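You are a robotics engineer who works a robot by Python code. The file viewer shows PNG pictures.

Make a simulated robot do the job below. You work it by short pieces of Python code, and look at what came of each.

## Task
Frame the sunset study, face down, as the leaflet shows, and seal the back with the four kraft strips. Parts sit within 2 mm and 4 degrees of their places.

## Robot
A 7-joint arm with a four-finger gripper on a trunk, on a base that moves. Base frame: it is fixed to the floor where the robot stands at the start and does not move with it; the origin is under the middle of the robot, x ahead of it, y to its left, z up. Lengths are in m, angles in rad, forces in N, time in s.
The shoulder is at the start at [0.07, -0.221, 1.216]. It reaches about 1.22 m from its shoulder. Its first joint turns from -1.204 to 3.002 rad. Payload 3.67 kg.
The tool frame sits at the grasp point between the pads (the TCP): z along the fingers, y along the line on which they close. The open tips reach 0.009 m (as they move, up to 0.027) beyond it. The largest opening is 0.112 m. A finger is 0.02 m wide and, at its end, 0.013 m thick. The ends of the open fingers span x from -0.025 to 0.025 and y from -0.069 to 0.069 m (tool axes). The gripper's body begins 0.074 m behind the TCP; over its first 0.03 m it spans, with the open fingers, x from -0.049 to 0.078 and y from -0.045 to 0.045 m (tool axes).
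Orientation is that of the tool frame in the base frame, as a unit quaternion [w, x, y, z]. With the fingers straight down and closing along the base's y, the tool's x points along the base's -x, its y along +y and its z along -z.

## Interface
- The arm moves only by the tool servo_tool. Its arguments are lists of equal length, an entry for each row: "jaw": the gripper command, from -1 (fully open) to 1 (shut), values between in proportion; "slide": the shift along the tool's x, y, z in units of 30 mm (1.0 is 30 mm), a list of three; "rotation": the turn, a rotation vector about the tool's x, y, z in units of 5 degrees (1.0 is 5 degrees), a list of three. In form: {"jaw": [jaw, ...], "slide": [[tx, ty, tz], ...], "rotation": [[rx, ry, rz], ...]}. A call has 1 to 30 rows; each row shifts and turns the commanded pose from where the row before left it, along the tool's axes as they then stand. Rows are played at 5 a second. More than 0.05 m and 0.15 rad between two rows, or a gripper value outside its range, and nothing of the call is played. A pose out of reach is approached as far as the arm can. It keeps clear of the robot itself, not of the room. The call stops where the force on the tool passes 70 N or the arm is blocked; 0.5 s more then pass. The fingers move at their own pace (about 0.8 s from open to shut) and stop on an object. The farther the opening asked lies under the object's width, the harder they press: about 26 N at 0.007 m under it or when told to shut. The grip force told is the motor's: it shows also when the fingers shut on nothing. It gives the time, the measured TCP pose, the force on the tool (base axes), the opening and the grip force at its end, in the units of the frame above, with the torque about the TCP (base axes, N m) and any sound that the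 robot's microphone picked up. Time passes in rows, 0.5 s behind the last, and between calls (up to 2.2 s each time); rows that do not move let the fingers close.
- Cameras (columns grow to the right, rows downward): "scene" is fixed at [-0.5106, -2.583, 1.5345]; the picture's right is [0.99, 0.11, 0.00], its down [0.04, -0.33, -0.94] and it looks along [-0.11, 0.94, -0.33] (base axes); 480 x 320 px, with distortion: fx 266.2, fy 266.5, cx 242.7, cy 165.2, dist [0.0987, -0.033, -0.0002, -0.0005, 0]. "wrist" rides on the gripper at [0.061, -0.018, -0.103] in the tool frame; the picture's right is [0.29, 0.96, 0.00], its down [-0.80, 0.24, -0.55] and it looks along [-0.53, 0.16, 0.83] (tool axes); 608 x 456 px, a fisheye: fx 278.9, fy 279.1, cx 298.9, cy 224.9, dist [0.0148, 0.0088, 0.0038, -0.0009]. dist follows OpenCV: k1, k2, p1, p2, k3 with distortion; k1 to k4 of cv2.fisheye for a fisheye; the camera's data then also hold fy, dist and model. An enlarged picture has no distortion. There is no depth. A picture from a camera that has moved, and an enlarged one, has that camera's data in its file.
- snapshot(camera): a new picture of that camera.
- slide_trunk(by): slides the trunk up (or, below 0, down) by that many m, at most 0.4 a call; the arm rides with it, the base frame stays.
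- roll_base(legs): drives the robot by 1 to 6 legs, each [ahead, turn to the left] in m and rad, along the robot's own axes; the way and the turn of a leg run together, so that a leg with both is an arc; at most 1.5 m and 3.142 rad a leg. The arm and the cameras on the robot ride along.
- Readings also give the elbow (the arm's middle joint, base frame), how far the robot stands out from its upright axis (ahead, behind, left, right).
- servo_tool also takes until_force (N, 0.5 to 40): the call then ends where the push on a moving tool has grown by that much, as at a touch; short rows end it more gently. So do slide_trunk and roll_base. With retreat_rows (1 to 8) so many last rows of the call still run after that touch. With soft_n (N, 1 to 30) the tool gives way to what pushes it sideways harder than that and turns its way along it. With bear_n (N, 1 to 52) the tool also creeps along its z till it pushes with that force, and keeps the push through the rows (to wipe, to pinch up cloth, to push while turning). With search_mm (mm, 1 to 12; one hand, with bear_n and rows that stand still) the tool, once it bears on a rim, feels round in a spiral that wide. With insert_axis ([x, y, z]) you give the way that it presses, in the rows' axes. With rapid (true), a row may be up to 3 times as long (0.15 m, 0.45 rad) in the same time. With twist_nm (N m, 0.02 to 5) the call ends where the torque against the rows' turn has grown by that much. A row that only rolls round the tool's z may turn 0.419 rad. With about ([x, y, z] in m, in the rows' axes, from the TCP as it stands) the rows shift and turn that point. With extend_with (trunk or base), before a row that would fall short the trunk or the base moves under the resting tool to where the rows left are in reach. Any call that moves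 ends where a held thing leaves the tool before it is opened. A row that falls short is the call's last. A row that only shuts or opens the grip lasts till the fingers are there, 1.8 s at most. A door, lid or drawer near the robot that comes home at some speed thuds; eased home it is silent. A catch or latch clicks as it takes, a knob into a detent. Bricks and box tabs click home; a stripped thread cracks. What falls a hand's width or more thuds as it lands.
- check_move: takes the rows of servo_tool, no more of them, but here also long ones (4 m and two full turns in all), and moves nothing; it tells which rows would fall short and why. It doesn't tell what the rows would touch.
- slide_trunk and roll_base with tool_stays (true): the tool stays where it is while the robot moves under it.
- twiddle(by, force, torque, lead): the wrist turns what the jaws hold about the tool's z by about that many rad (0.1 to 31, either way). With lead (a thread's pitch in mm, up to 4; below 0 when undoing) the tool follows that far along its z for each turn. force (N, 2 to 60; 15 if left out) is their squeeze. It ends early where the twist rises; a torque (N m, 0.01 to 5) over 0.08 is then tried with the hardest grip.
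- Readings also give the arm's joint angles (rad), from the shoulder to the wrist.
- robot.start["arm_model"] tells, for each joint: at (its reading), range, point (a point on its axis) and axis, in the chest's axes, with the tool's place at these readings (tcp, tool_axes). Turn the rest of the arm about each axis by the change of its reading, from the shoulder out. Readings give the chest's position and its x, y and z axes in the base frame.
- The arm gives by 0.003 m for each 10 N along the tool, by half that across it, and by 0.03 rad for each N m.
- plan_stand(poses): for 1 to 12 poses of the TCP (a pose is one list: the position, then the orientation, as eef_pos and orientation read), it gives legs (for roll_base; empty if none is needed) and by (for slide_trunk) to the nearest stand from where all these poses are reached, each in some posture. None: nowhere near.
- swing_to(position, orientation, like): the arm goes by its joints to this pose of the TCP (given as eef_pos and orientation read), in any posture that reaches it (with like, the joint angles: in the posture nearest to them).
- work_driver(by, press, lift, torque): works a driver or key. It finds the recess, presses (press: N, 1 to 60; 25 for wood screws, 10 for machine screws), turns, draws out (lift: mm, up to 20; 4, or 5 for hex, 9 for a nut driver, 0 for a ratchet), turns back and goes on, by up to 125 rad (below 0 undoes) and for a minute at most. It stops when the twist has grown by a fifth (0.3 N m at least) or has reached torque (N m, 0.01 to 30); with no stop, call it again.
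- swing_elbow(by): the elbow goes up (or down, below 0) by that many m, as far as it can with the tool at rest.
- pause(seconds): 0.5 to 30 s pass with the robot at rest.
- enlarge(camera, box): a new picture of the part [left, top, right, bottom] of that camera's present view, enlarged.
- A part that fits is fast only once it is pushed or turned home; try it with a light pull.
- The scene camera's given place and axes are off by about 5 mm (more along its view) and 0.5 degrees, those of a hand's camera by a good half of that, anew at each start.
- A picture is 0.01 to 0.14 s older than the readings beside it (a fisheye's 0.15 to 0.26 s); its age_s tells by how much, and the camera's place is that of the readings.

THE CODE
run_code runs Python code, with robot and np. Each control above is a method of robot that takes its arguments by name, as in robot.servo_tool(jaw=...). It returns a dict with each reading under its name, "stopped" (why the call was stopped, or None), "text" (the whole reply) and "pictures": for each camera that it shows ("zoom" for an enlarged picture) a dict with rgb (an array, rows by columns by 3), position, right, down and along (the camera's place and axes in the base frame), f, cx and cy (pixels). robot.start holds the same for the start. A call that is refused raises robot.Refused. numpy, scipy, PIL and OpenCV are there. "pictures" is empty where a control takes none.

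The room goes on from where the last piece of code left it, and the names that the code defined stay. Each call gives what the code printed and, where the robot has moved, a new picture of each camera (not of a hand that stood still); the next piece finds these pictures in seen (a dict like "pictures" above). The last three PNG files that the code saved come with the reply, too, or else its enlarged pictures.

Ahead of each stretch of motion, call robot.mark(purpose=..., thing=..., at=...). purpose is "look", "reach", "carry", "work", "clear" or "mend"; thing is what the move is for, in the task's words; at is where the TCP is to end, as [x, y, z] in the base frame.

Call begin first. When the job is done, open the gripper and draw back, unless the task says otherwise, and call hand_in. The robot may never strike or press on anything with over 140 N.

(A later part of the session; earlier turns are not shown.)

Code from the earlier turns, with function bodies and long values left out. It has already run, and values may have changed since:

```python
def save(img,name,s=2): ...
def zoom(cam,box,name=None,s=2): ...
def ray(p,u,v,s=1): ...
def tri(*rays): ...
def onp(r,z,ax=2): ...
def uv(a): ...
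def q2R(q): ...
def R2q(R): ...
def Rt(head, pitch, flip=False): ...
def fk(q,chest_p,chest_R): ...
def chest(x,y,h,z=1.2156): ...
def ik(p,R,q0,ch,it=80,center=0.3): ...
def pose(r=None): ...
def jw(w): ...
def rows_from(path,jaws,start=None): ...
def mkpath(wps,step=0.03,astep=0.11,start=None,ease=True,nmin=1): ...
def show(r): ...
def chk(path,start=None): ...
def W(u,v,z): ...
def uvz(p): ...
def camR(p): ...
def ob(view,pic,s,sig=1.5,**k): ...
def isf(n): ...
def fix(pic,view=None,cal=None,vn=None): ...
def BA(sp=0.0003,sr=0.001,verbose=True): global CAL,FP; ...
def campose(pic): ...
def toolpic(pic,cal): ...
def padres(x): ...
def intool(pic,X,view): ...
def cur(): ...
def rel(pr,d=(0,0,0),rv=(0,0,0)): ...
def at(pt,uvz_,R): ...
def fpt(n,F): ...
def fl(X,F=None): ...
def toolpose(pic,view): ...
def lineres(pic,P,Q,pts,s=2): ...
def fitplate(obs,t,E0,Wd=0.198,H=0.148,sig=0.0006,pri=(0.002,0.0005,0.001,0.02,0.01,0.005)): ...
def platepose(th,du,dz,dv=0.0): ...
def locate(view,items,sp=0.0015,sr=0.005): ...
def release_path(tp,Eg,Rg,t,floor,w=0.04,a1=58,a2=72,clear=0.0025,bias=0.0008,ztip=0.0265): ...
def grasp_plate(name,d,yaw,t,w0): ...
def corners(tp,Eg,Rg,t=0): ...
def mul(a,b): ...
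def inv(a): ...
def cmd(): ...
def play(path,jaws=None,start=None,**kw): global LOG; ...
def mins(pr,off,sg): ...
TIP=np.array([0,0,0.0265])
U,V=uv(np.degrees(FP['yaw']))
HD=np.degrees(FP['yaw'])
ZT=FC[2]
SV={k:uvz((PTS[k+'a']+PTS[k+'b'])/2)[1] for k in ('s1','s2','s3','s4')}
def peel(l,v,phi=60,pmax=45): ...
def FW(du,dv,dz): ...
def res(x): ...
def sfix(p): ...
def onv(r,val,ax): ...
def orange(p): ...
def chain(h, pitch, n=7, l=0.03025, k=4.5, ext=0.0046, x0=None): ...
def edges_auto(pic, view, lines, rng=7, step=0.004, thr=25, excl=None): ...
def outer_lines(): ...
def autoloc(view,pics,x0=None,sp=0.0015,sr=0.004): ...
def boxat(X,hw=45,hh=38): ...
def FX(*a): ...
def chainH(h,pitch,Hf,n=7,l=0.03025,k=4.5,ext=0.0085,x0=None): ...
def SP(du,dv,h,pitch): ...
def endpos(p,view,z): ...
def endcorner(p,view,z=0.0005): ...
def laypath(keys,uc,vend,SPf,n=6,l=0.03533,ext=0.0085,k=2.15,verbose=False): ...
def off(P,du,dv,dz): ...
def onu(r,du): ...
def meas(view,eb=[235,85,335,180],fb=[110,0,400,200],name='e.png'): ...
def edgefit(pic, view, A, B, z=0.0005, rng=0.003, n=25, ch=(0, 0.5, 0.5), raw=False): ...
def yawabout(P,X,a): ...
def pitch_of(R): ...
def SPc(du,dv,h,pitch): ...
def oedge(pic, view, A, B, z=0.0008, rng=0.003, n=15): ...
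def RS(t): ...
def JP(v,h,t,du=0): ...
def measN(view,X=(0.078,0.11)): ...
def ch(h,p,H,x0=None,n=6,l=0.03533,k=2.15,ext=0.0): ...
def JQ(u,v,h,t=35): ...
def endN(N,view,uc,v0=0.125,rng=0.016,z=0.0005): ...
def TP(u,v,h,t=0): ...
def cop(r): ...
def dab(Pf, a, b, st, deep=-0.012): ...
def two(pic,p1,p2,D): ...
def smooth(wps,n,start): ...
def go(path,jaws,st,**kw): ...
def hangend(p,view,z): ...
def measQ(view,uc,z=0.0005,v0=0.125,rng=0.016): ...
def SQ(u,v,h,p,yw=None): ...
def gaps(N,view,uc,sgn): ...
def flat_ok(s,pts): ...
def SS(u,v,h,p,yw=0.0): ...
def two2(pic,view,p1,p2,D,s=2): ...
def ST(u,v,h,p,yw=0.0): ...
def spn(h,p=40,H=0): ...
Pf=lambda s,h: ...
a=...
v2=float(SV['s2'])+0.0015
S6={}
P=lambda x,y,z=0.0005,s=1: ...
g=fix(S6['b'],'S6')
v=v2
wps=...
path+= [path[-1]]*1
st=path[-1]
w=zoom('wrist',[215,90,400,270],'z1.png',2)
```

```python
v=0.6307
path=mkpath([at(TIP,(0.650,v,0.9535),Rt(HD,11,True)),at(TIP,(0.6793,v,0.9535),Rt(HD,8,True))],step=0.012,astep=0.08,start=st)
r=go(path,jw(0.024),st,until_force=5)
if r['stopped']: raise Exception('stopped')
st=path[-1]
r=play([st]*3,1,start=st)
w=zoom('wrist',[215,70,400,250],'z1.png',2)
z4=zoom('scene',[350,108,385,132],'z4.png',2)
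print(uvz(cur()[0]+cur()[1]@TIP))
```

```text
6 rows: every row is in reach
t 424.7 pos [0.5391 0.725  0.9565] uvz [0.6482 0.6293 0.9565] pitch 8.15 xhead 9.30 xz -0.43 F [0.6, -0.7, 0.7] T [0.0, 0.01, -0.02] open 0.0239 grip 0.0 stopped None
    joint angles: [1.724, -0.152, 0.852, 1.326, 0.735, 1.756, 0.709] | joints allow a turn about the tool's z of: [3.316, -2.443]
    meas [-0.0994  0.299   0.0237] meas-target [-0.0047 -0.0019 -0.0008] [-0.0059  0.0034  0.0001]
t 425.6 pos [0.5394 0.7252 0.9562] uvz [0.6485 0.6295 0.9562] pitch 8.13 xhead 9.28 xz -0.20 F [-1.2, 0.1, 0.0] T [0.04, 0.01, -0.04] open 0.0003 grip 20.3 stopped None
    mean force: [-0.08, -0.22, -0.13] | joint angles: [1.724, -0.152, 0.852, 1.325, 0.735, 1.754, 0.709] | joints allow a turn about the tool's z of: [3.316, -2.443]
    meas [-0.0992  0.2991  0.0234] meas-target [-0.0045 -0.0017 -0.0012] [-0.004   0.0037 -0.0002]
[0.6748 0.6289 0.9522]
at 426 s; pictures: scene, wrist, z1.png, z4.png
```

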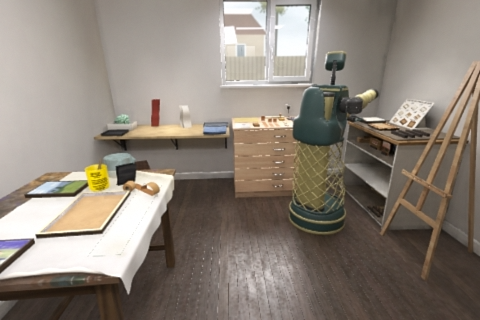

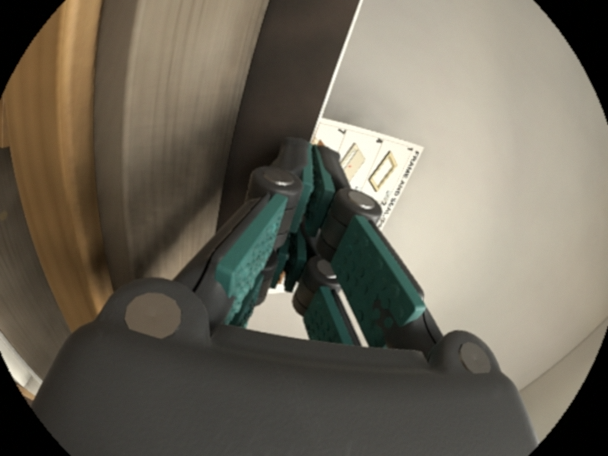

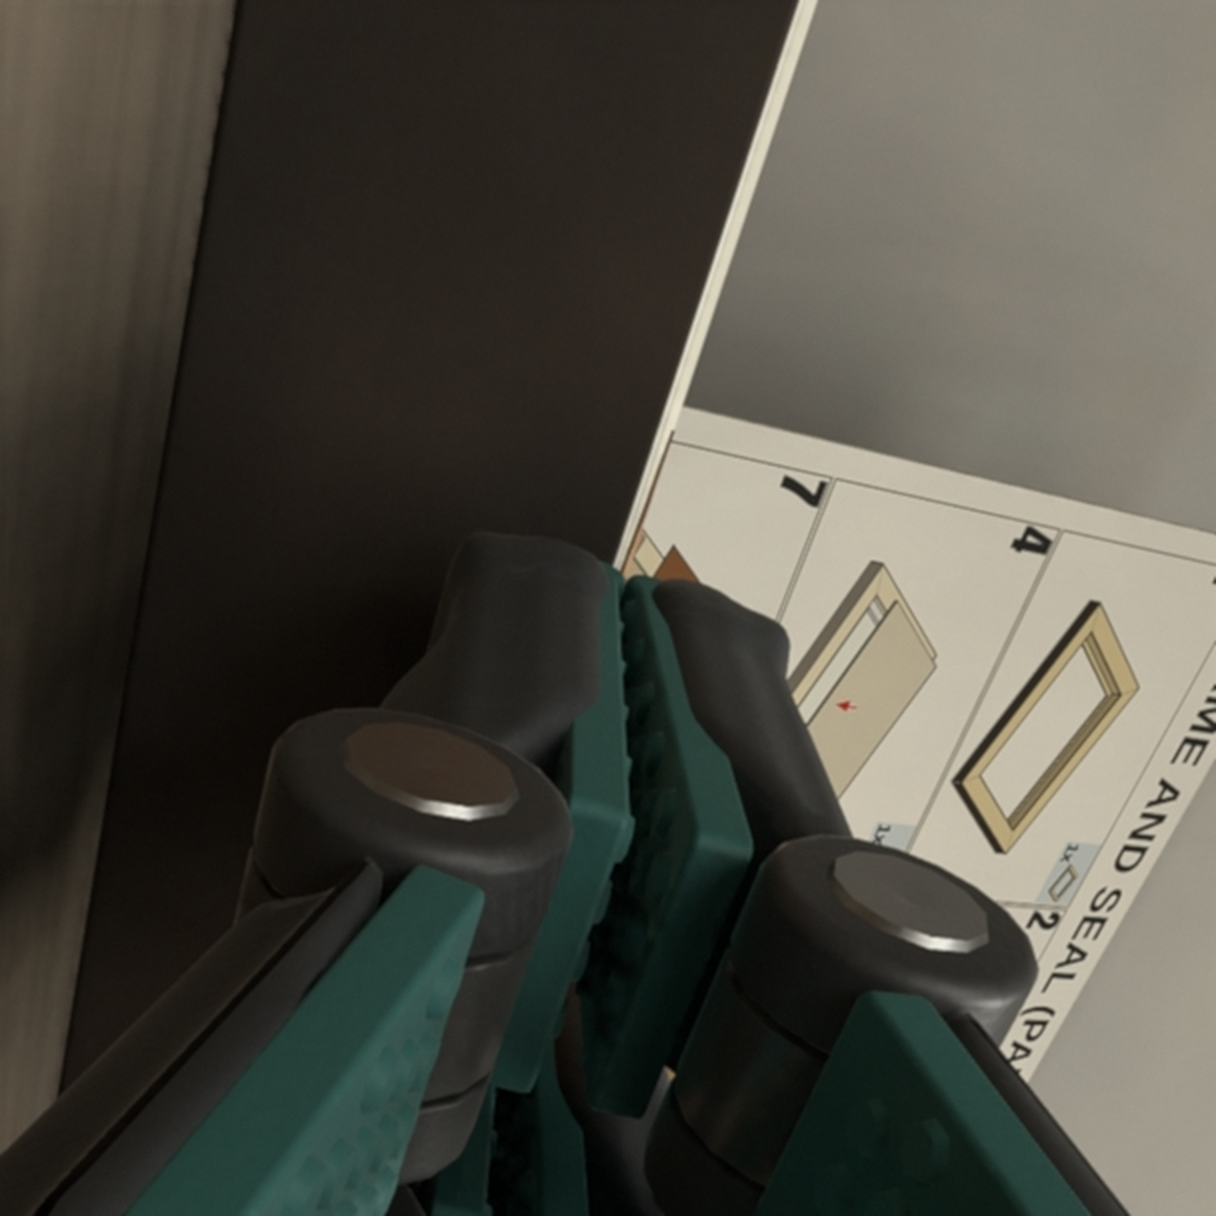

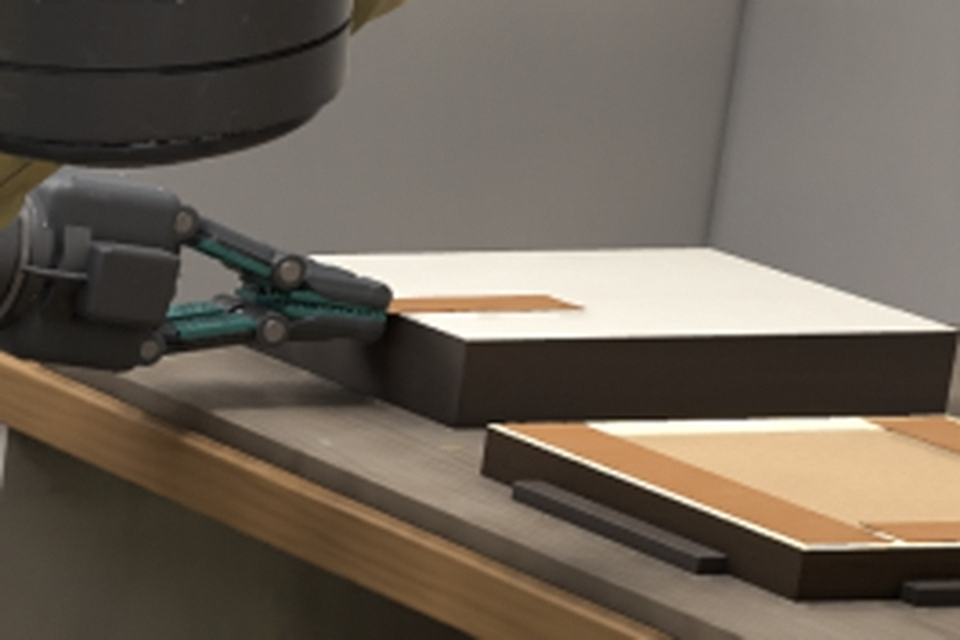

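```python
vv=0.103
robot.mark(purpose='carry',thing='short kraft strip',at=[float(x) for x in ST(-0.027,vv,0.031,40)[0]])
path=[off(st,0,0,0.002),off(st,0.0003,0,0.005),off(st,0.001,0,0.009),off(st,0.0025,0,0.013)]
r=go(path,1,st,until_force=9)
if r['stopped']: raise Exception('stopped')
st=path[-1]
p1=mkpath([peel(0.035,v),peel(0.07,v),at(TIP,(0.722,v,1.035),Rt(HD,50,True)),at(TIP,(0.728,v-0.004,1.052),Rt(HD,54,True))],step=0.015,astep=0.1,start=st,ease=False)
p2=mkpath([at(TIP,(0.742,0.595,1.061),Rt(HD,54,True)),at(TIP,(0.772,0.52,1.058),Rt(HD,52,True)),ST(0.056,vv+0.003,0.103,47)],step=0.026,astep=0.1,start=p1[-1])
path=p1+p2+[p2[-1]]*2
r=go(path,1,st);st=path[-1]
T0={}
T0['f']=zoom('wrist',[100,20,440,300],'z1.png',2)
T0['e']=zoom('wrist',[220,90,330,190],'z3.png',2)
z4=zoom('scene',[366,110,396,132],'z4.png',2)
tp=autoloc('T0',[T0['f']],sp=0.003,sr=0.006)
```

```text
4 rows: every row is in reach
t 426.8 pos [0.5412 0.7253 0.969 ] uvz [0.6503 0.6293 0.969 ] pitch 8.24 xhead 9.27 xz -0.20 F [0.3, -0.5, 0.4] T [0.07, 0.06, -0.03] open 0.0003 grip 21.1 stopped None
    joint angles: [1.742, -0.145, 0.86, 1.335, 0.74, 1.754, 0.7] | joints allow a turn about the tool's z of: [3.316, -2.443]
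    meas [-0.0965  0.3002  0.0369] meas-target [-0.0043 -0.0007 -0.0007] [-0.0039  0.0045 -0.0001]
23 rows: every row is in reach
t 431.5 pos [0.7057 0.5553 1.0546] uvz [0.7855 0.4352 1.0546] pitch 47.40 xhead 9.27 xz -0.13 F [0.7, -0.4, 0.0] T [-0.01, 0.01, 0.0] open 0.0003 grip 20.2 stopped None
    mean force: [0.17, 0.0, 0.0] | joint angles: [1.868, 0.475, 1.164, 1.672, 1.084, 1.482, 0.318] | joints allow a turn about the tool's z of: [3.316, -3.491]
    meas [0.0377 0.106  0.1218] meas-target [-0.0025 -0.0005  0.0006] [-0.0042  0.0066  0.0012]
autoloc [('o_fl__o_fh', 18, 16, 0.07), ('o_nh__o_fh', 34, 34, 0.0)]
 true-meas [-0.0005 -0.     -0.0002] [-0.0006 -0.0008 -0.0038] tip [0.0552 0.1058 0.1021] x axis [ 0.0026  1.     -0.0048]
at 432 s; pictures: scene, wrist, z1.png, z3.png, z4.png
```

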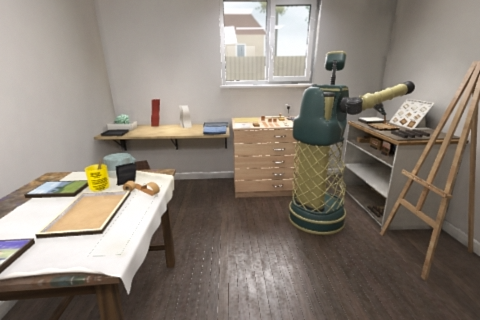

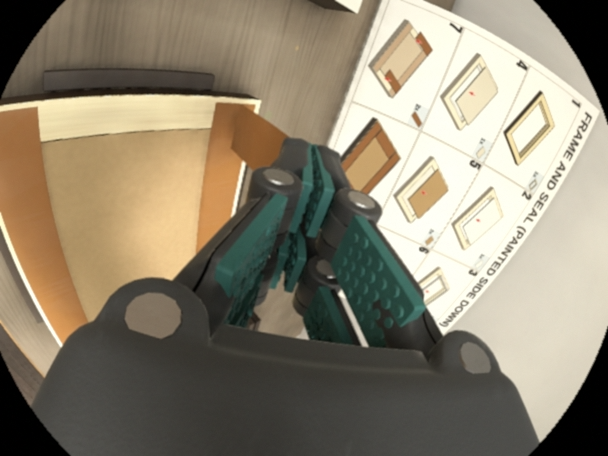

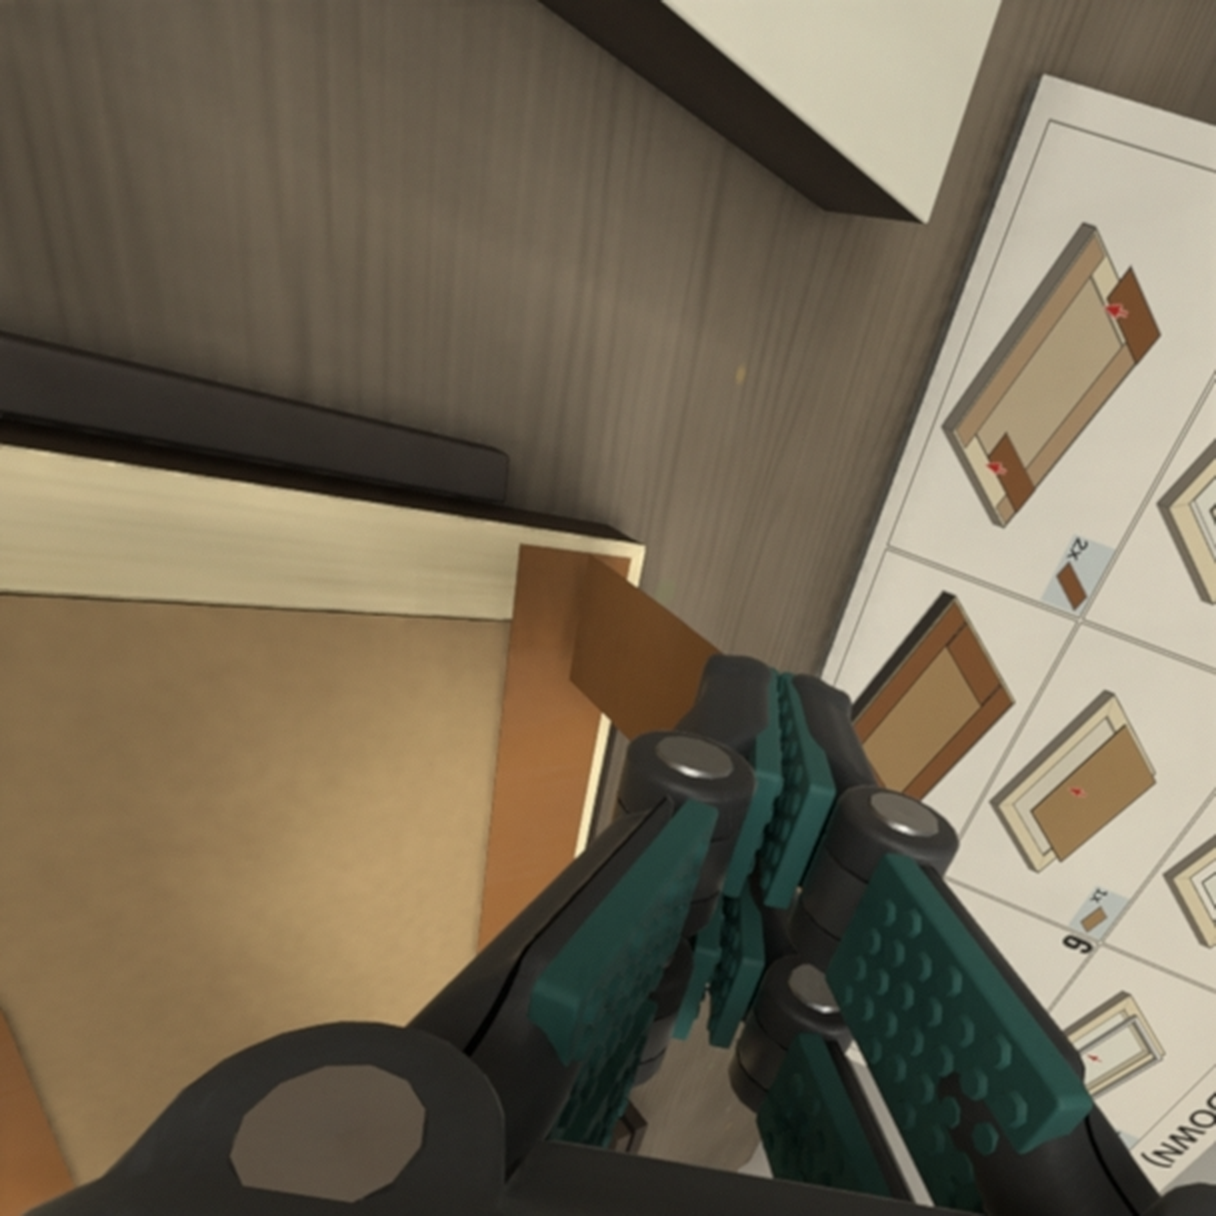

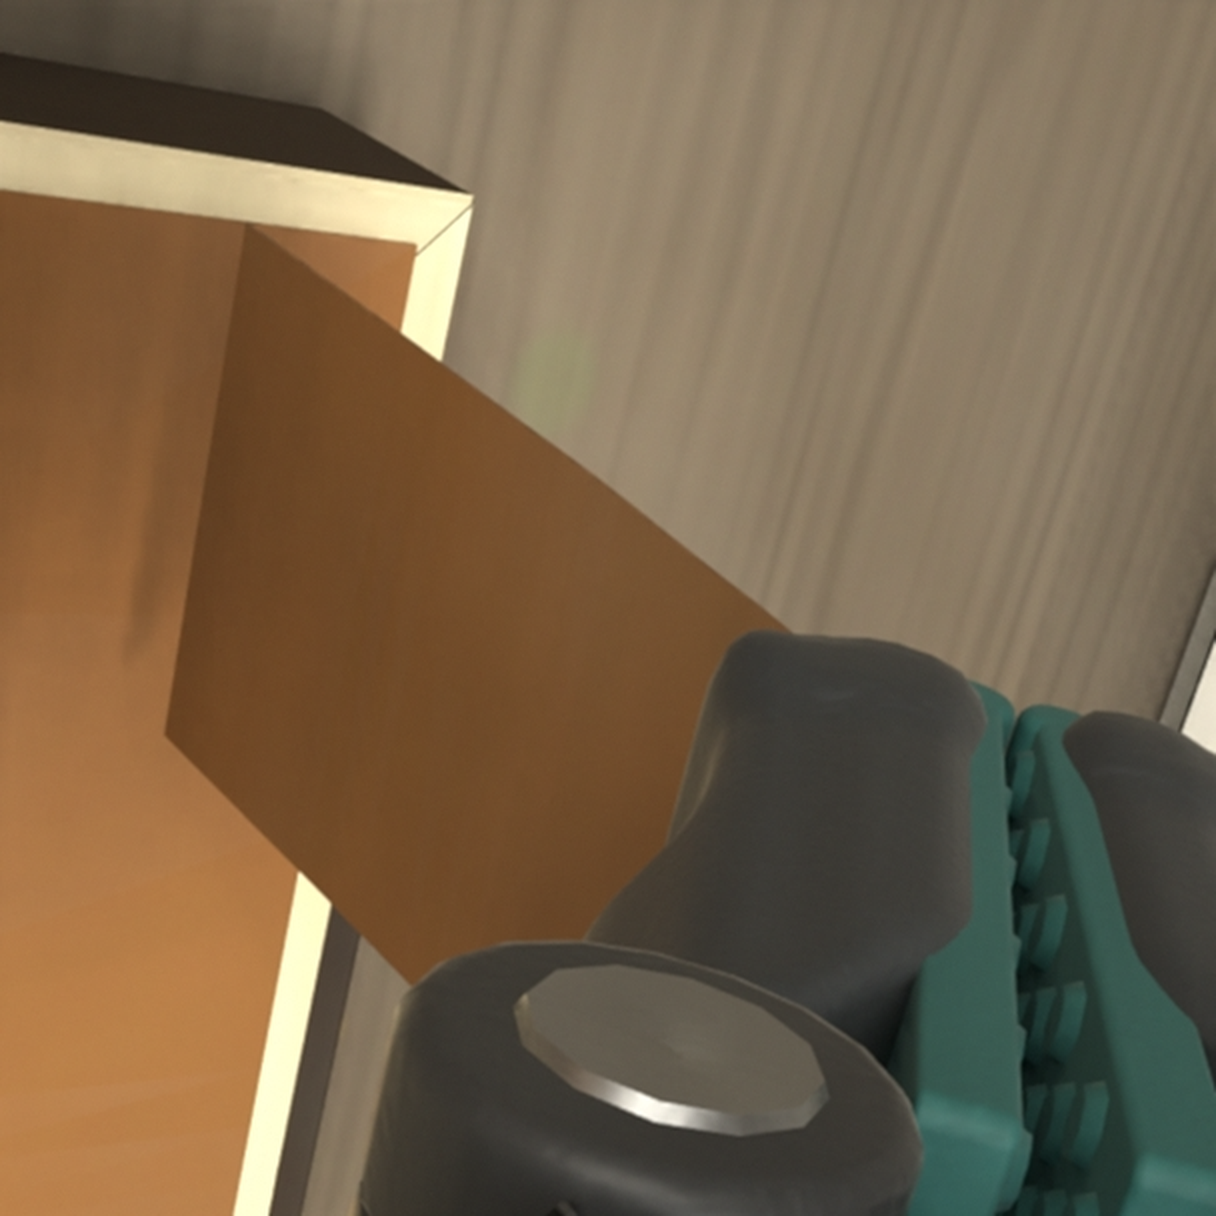

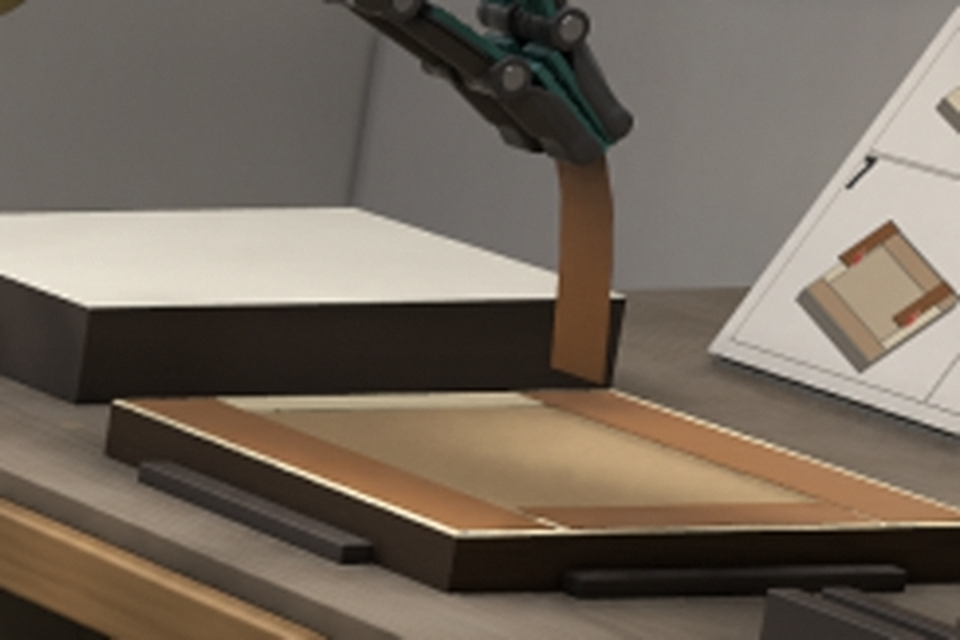

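```python
T0['g']=zoom('wrist',[0,60,280,330],'z1.png',1)
tp=autoloc('T0',[T0['f'],T0['g'],T0['e']],sp=0.003,sr=0.006)
print(two2(T0['e'],'T0',(248,223),(164,735),V*0.036))
g=fix(T0['e'],'T0');print(P(416,244,s=2),P(473,195,-0.0007,2))
```

```text
autoloc [('o_fl__o_fh', 18, 17, 0.09), ('o_nh__o_fh', 33, 33, 0.11), ('o_nl__o_nh', 53, 53, -0.0), ('o_fl__o_fh', 18, 16, -0.08), ('o_nh__o_fh', 48, 47, -0.16), ('o_fl__o_fh', 9, 9, 0.15), ('o_nh__o_fh', 9, 9, 0.43)]
 true-meas [ 0.0008 -0.0005 -0.0018] [-0.0003 -0.0007 -0.0035] tip [0.0565 0.1054 0.1004] x axis [ 0.0023  1.     -0.0045]
(array([0.0735, 0.1234, 0.0106]), array([0.0734, 0.0874, 0.0106]))
[0.0948 0.1211 0.0005] [ 0.1     0.1248 -0.0007]
at 432 s; pictures: z1.png
```

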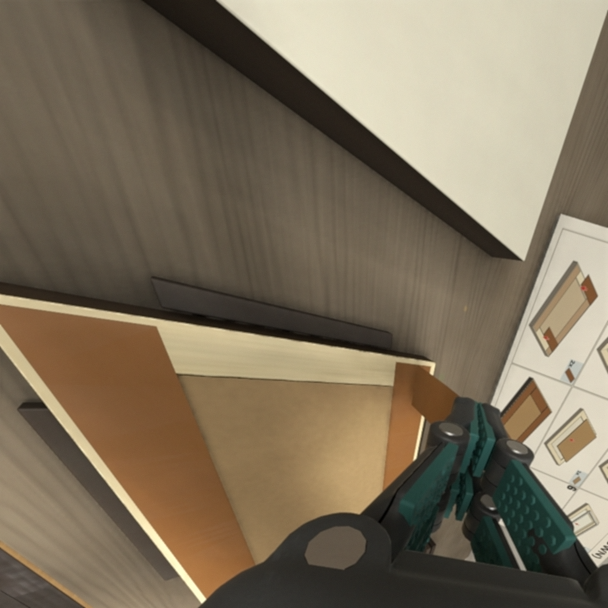

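```python
vv=0.1036
p1=[ST(0.0572,0.1048,0.098,43.5),ST(0.0572,vv,0.0935,41)]
keys=[(0.054,0.0912),(0.048,0.0895),(0.0405,0.0875),(0.0325,0.0855),(0.024,0.0825),(0.0155,0.0785),(0.0065,0.073),(-0.002,0.067),(-0.009,0.061),(-0.0135,0.0572),(-0.015,0.056),(-0.015,0.056),(-0.015,0.056)]
path=p1+[ST(u,vv,h,40) for u,h in keys]
r=go(path,1,st);st=path[-1]
T1={}
T1['f']=zoom('wrist',[60,20,400,280],'z1.png',2)
T1['e']=zoom('wrist',boxat(FX(0.057,vv+0.01,0),45,45),'z3.png',2)
z4=zoom('scene',[366,110,396,132],'z4.png',2)
tp=autoloc('T1',[T1['f'],T1['e']],sp=0.003,sr=0.006)
```

```text
15 rows: every row is in reach
t 434.6 pos [0.6336 0.5419 1.0047] uvz [0.7122 0.4335 1.0047] pitch 40.15 xhead 9.44 xz -0.09 F [0.1, 0.1, -0.5] T [0.01, 0.0, -0.01] open 0.0003 grip 20.2 stopped None
    mean force: [-0.6, -0.17, 0.08] | joint angles: [1.834, 0.412, 1.107, 1.82, 0.946, 1.587, 0.545] | joints allow a turn about the tool's z of: [2.967, -3.84]
    meas [-0.0375  0.1027  0.0717] meas-target [-0.0045 -0.0014 -0.0001] [-0.0001  0.0039  0.0026]
autoloc [('o_nl__o_nh', 26, 26, 0.02), ('o_fl__o_fh', 34, 17, -0.35), ('o_nl__o_fl', 7, 7, 0.13), ('o_nh__o_fh', 49, 49, -0.27), ('o_fl__o_fh', 6, 6, 0.32), ('o_nh__o_fh', 24, 24, 0.38)]
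 true-meas [ 0.0027 -0.0003 -0.0019] [-0.0003 -0.0044 -0.002 ] tip [-0.0145  0.1024  0.0528] x axis [-0.0006  1.     -0.0005]
at 435 s; pictures: scene, wrist, z1.png, z3.png, z4.png
```

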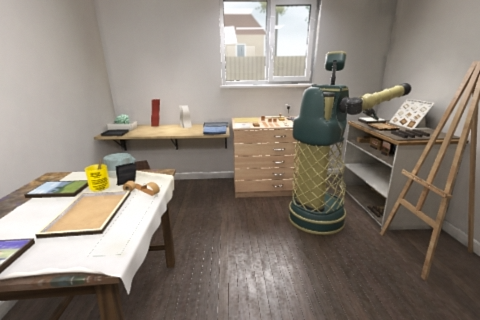

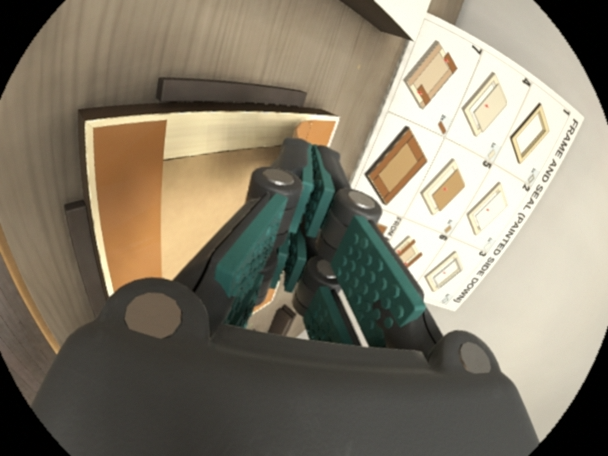

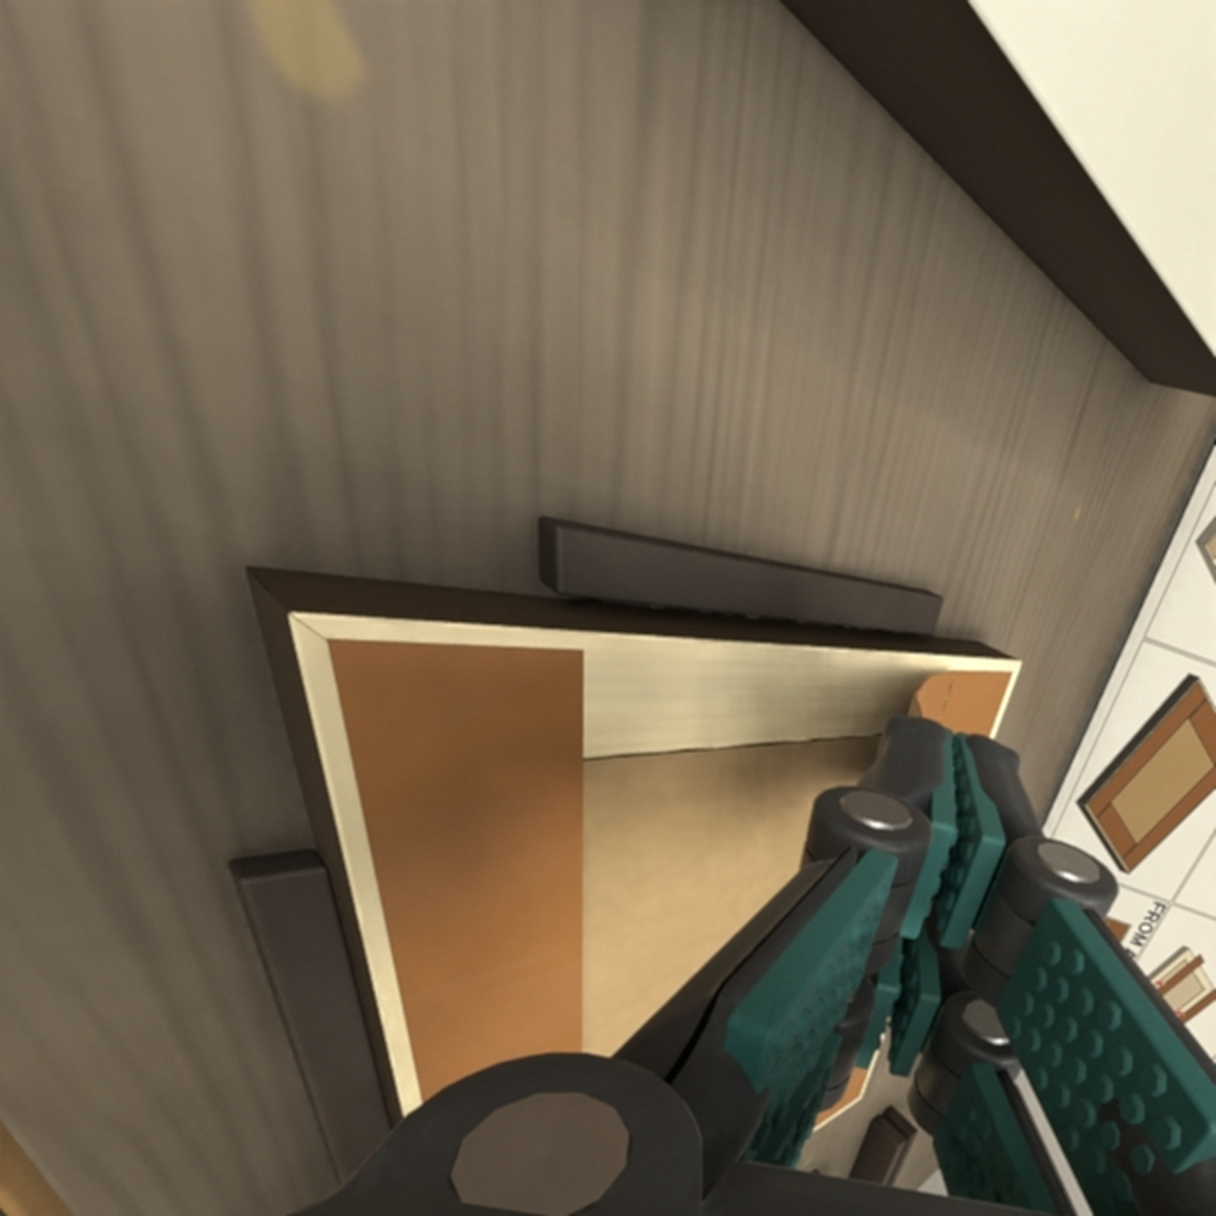

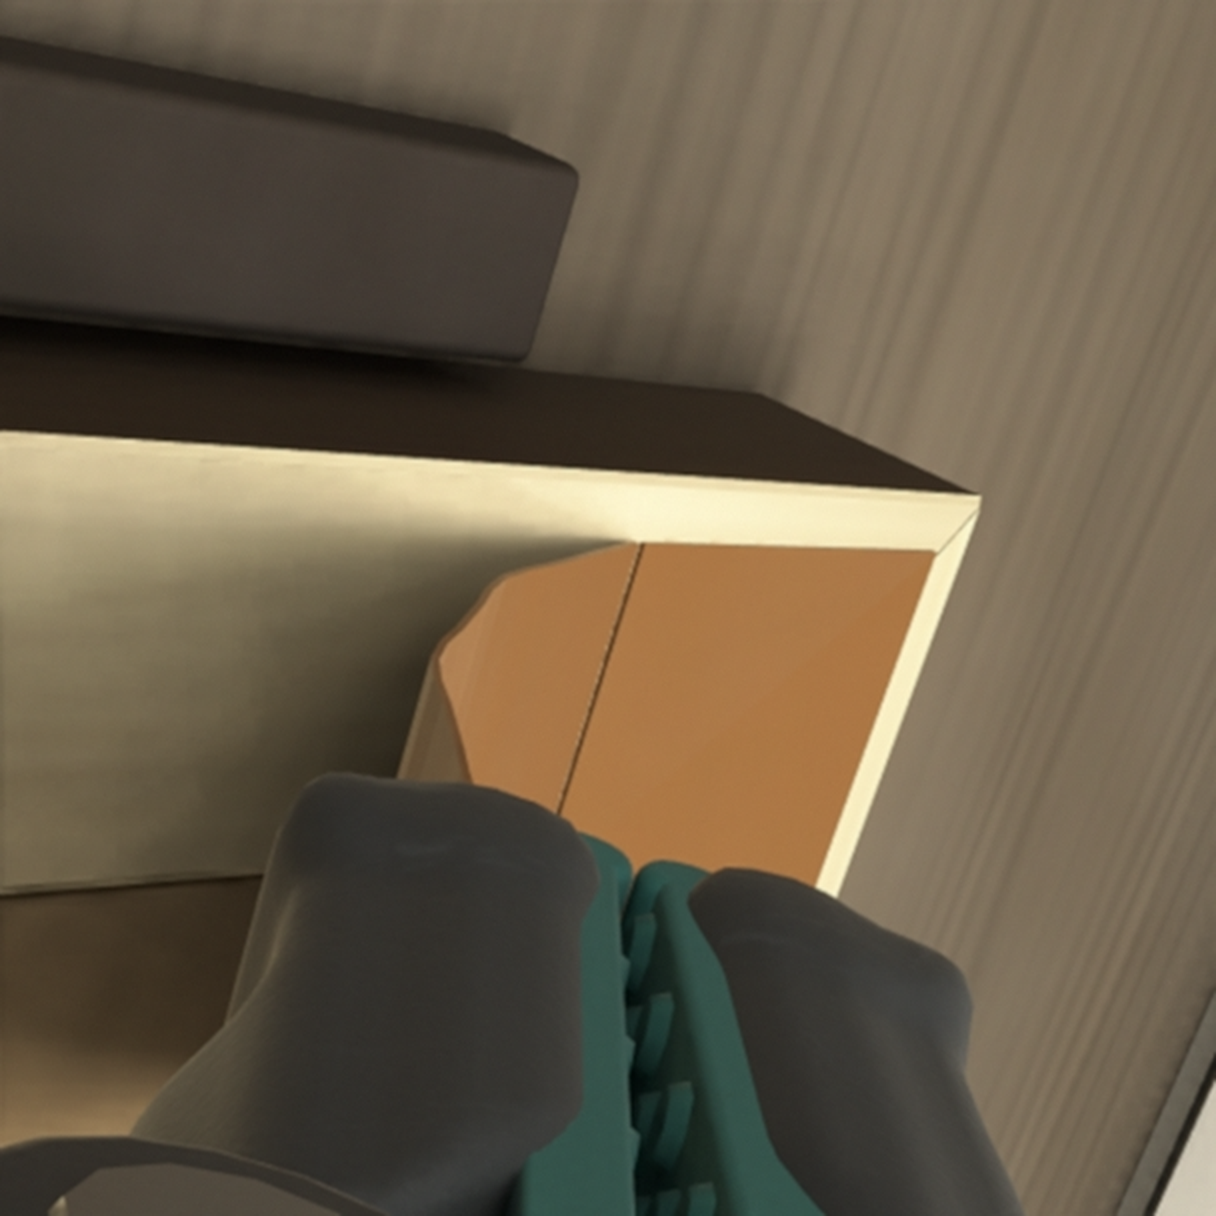

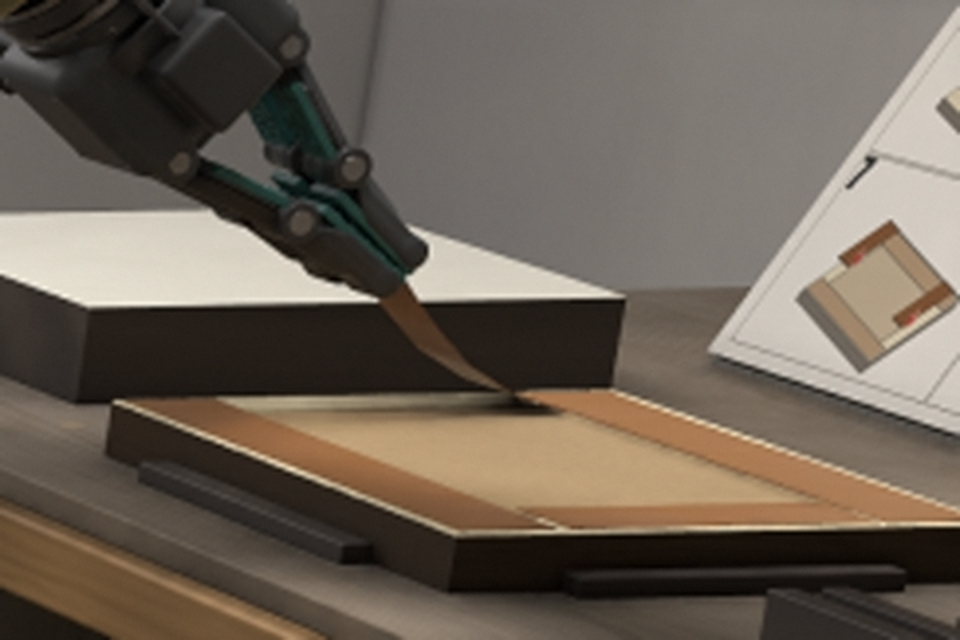

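```python
g=fix(T1['e'],'T1')
print('end',P(638,541,s=2),P(556,812,s=2),'long',P(645,544,s=2),P(562,812,s=2),P(936,551,s=2),'frame',P(981,495,-0.001,2),P(979,510,0,2),P(838,893,0,2),'long outer',P(816,886,s=2))
g=fix(T1['f'],'T1')
print('near',P(583,651,s=2),P(328,640,s=2),'frame',P(288,613,-0.001,2))
```

```text
end [0.0575 0.1211 0.0005] [0.0579 0.1034 0.0005] long [0.0584 0.1209 0.0005] [0.0586 0.1034 0.0005] [0.0943 0.1212 0.0005] frame [ 0.1004  0.1248 -0.001 ] [0.0991 0.124  0.    ] [0.0991 0.0951 0.    ] long outer [0.0945 0.0961 0.0005]
near [-0.061   0.1218  0.0005] [-0.0965  0.1217  0.0005] frame [-0.0998  0.1246 -0.001 ]
at 435 s; pictures: none, as the robot has not moved
```

```python
KS=dict(n=3,l=0.0285,k=2.15,ext=0.0075)
s0=spn(0.053)
keys=[(h,-0.015-0.0014-(spn(h-0.003)-s0)+c) for h,c in [(0.056,0),(0.053,0.0002),(0.047,0.0004),(0.040,0.0005),(0.034,0.0005),(0.032,0.0005),(0.032,0.0005),(0.032,0.0005)]]
vv=0.1038
path=[ST(u,vv,h,40) for h,u in keys]
r=go(path,1,st);st=path[-1];ulast=keys[-1][1]
T2={}
T2['f']=zoom('wrist',[60,20,400,280],'z1.png',1)
T2['e']=zoom('wrist',boxat(FX(0.045,vv+0.01,0),45,45),'z3.png',2)
z4=zoom('scene',[366,110,396,132],'z4.png',2)
tp=autoloc('T2',[T2['f'],T2['e']],sp=0.003,sr=0.006)
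```

```text
8 rows: every row is in reach
t 436.3 pos [0.62   0.5389 0.9807] uvz [0.6983 0.4327 0.9807] pitch 40.16 xhead 9.37 xz -0.24 F [0.5, -0.7, -0.3] T [-0.04, -0.03, -0.04] open 0.0003 grip 20.3 stopped None
    mean force: [-0.17, -0.92, 0.25] | joint angles: [1.812, 0.394, 1.093, 1.827, 0.93, 1.592, 0.583] | joints allow a turn about the tool's z of: [2.967, -3.84]
    meas [-0.0476  0.1029  0.0487] meas-target [-0.0028 -0.0014  0.0008] [-0.0022  0.0037  0.0031]
autoloc [('o_nl__o_nh', 18, 18, -0.03), ('o_fl__o_fh', 15, 13, 0.1), ('o_nl__o_fl', 8, 8, -0.0), ('o_nh__o_fh', 49, 49, -0.34), ('o_fl__o_fh', 12, 12, -0.09), ('o_nh__o_fh', 28, 28, 0.44)]
 true-meas [ 0.0001 -0.0002 -0.0023] [ 0.0004 -0.0023 -0.0032] tip [-0.0272  0.1027  0.0292] x axis [ 0.0002  1.     -0.0018]
at 436 s; pictures: scene, wrist, z1.png, z3.png, z4.png
```

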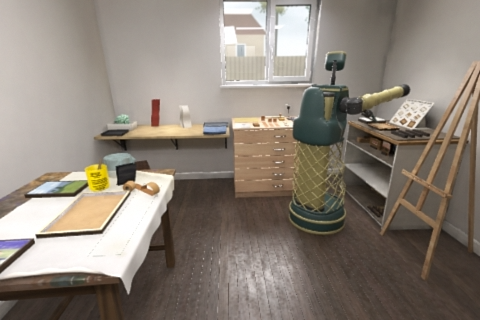

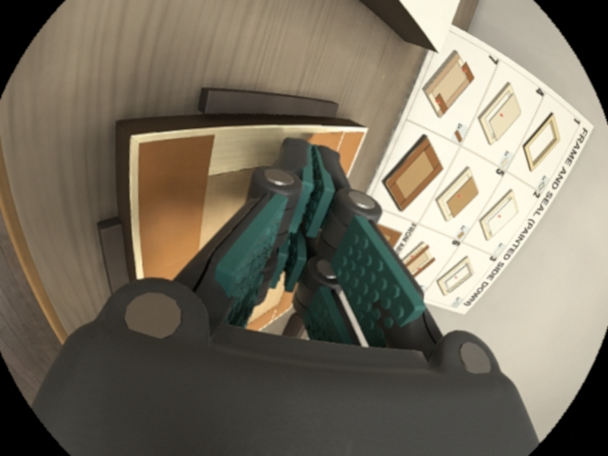

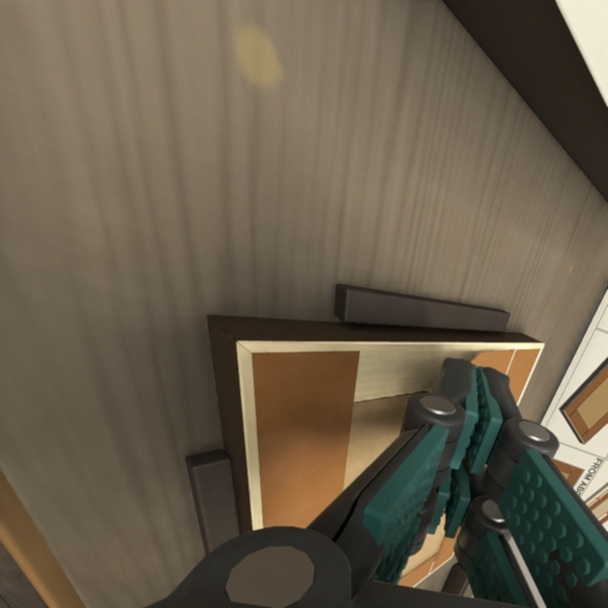

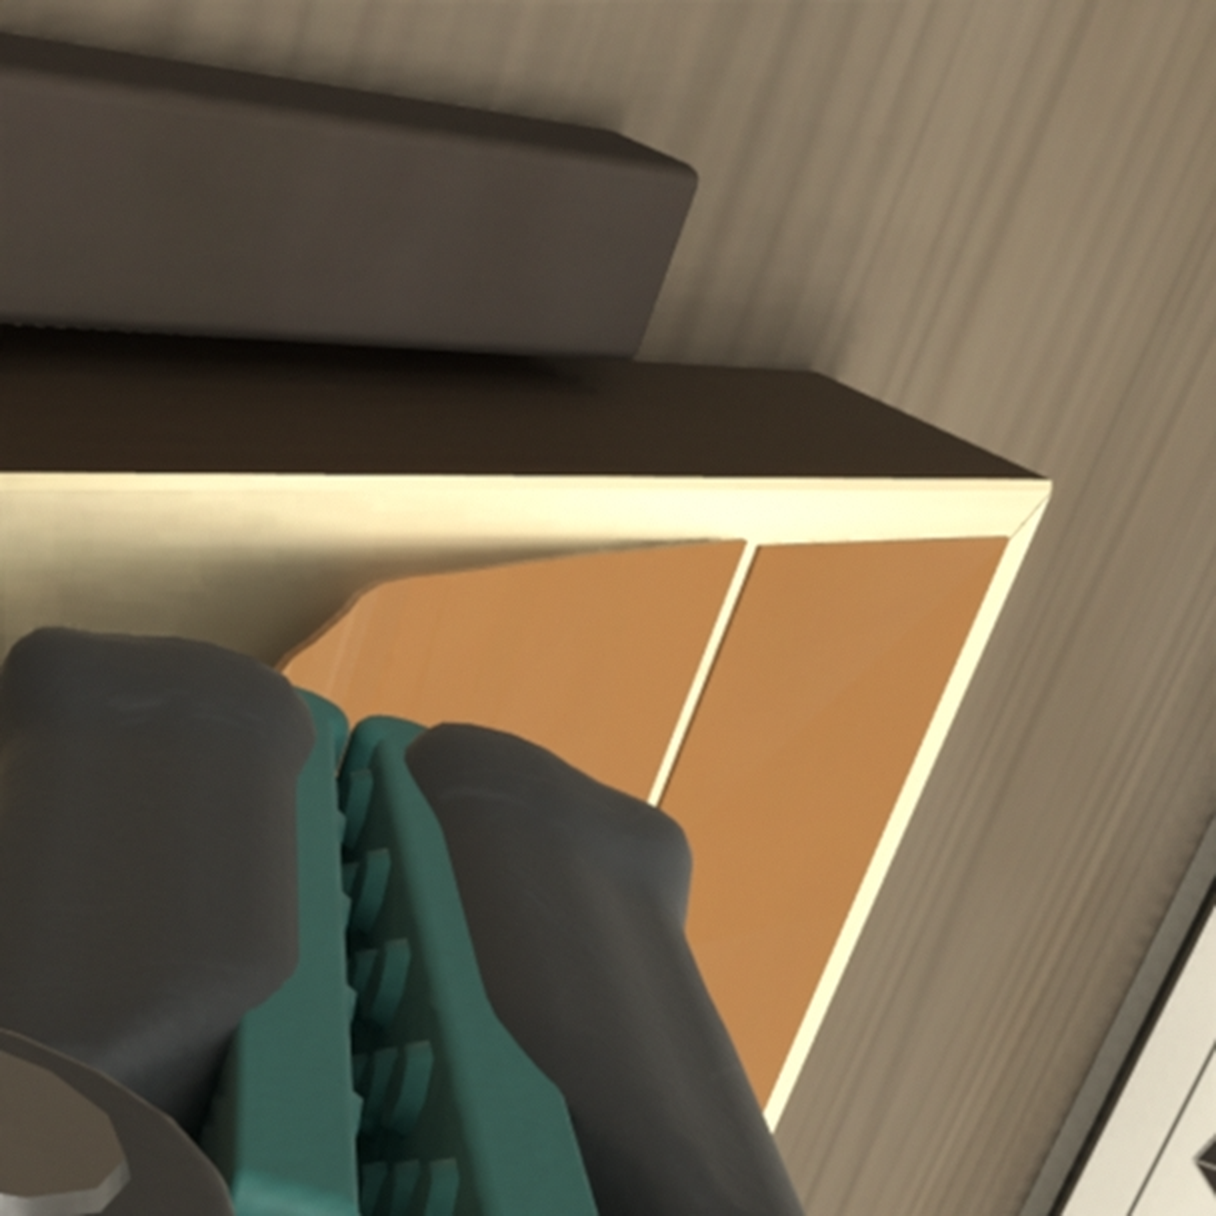

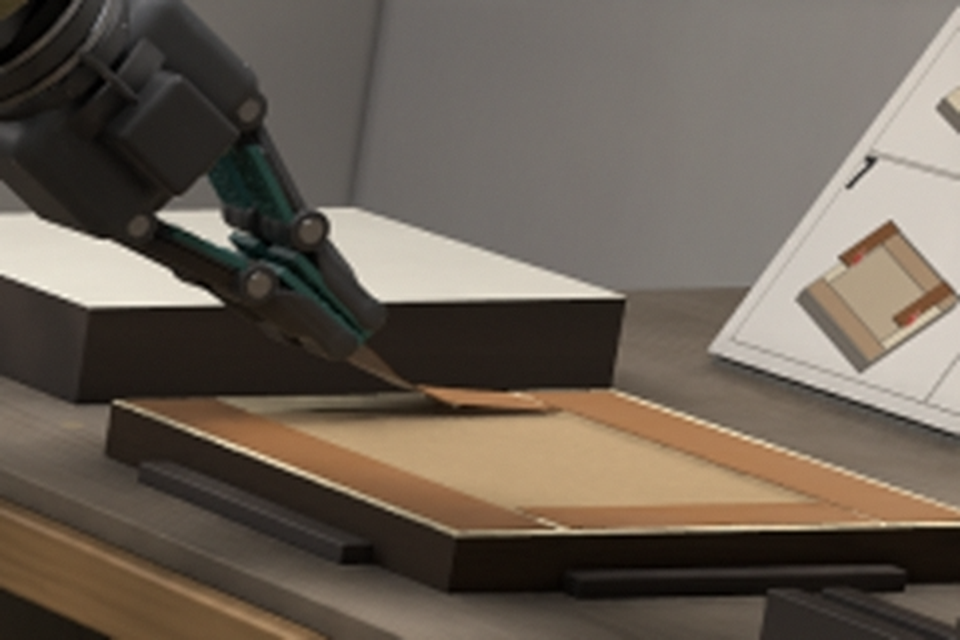

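```python
g=fix(T2['e'],'T2')
print('end',P(747,540,s=2),P(646,802,s=2),'long',P(761,545,s=2),P(660,806,s=2),P(1008,536,s=2),'frame',P(1049,492,0,2),P(774,1130,0,2),'long outer',P(763,1110,s=2))
print('edge',P(580,557,s=2),P(385,583,s=2))
```

```text
end [0.0555 0.1214 0.0005] [0.0556 0.1042 0.0005] long [0.0575 0.121  0.0005] [0.0576 0.1038 0.0005] [0.093  0.1212 0.0005] frame [0.0979 0.1242 0.    ] [0.0982 0.0732 0.    ] long outer [0.0933 0.076  0.0005]
edge [0.0365 0.1206 0.0005] [0.0175 0.1194 0.0005]
at 436 s; pictures: none, as the robot has not moved
```

```python
robot.mark(purpose='clear',thing='short kraft strip',at=[float(x) for x in off(st,-0.042,0,-0.002)[0]])
offs=[(0,0),(1,0.5),(5,2),(13,4),(23,5),(33,5),(40,4),(43,1)]
p1=[off(st,-b/1000,0,-d/1000) for b,d in offs]
p2=mkpath([SS(-0.066,0.1045,0.037,52),SS(-0.045,0.1065,0.028,90)],step=0.03,astep=0.12,start=p1[-1])
path=p1+p2+[p2[-1]]*1
jaws=[jw(0.016)]*(len(p1)+3)+[1]*(len(p2)-2)
r=go(path,jaws,st);st=path[-1]
T3={}
T3['f']=zoom('wrist',[170,60,540,340],'z1.png',2)
T3['a']=zoom('wrist',boxat(FX(-0.068,0.11,0),55,45),'z3.png',2)
T3['b']=zoom('wrist',boxat(FX(0.06,0.103,0),50,45),'z4.png',2)
tp=autoloc('T3',[T3['f'],T3['a'],T3['b']],sp=0.003,sr=0.006)
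```

```text
19 rows: every row is in reach
t 440.6 pos [0.6206 0.541  0.9879] uvz [0.6992 0.4347 0.9879] pitch 89.84 xhead 9.33 xz -0.16 F [-0.7, 0.8, 0.0] T [-0.02, 0.0, -0.02] open 0.0002 grip 21.7 stopped None
    joint angles: [1.682, 0.529, 1.393, 1.55, 1.672, 1.456, 0.073] | joints allow a turn about the tool's z of: [2.967, -2.967]
    meas [-0.0481  0.105   0.0554] meas-target [-0.0031 -0.0015  0.0009] [-0.0019 -0.      0.0006]
autoloc [('o_nl__o_nh', 26, 26, -0.07), ('o_fl__o_fh', 26, 26, -0.05), ('o_nh__o_fh', 49, 49, -0.19), ('o_nl__o_nh', 3, 3, 0.4), ('o_nh__o_fh', 15, 15, 0.34), ('o_fl__o_fh', 17, 17, 0.06), ('o_nh__o_fh', 23, 23, 0.21)]
 true-meas [ 0.0011  0.0004 -0.002 ] [-0.0041 -0.0029  0.001 ] tip [-0.047   0.1053  0.0268] x axis [-0.0016  1.     -0.0061]
at 441 s; pictures: scene, wrist, z1.png, z3.png, z4.png
```

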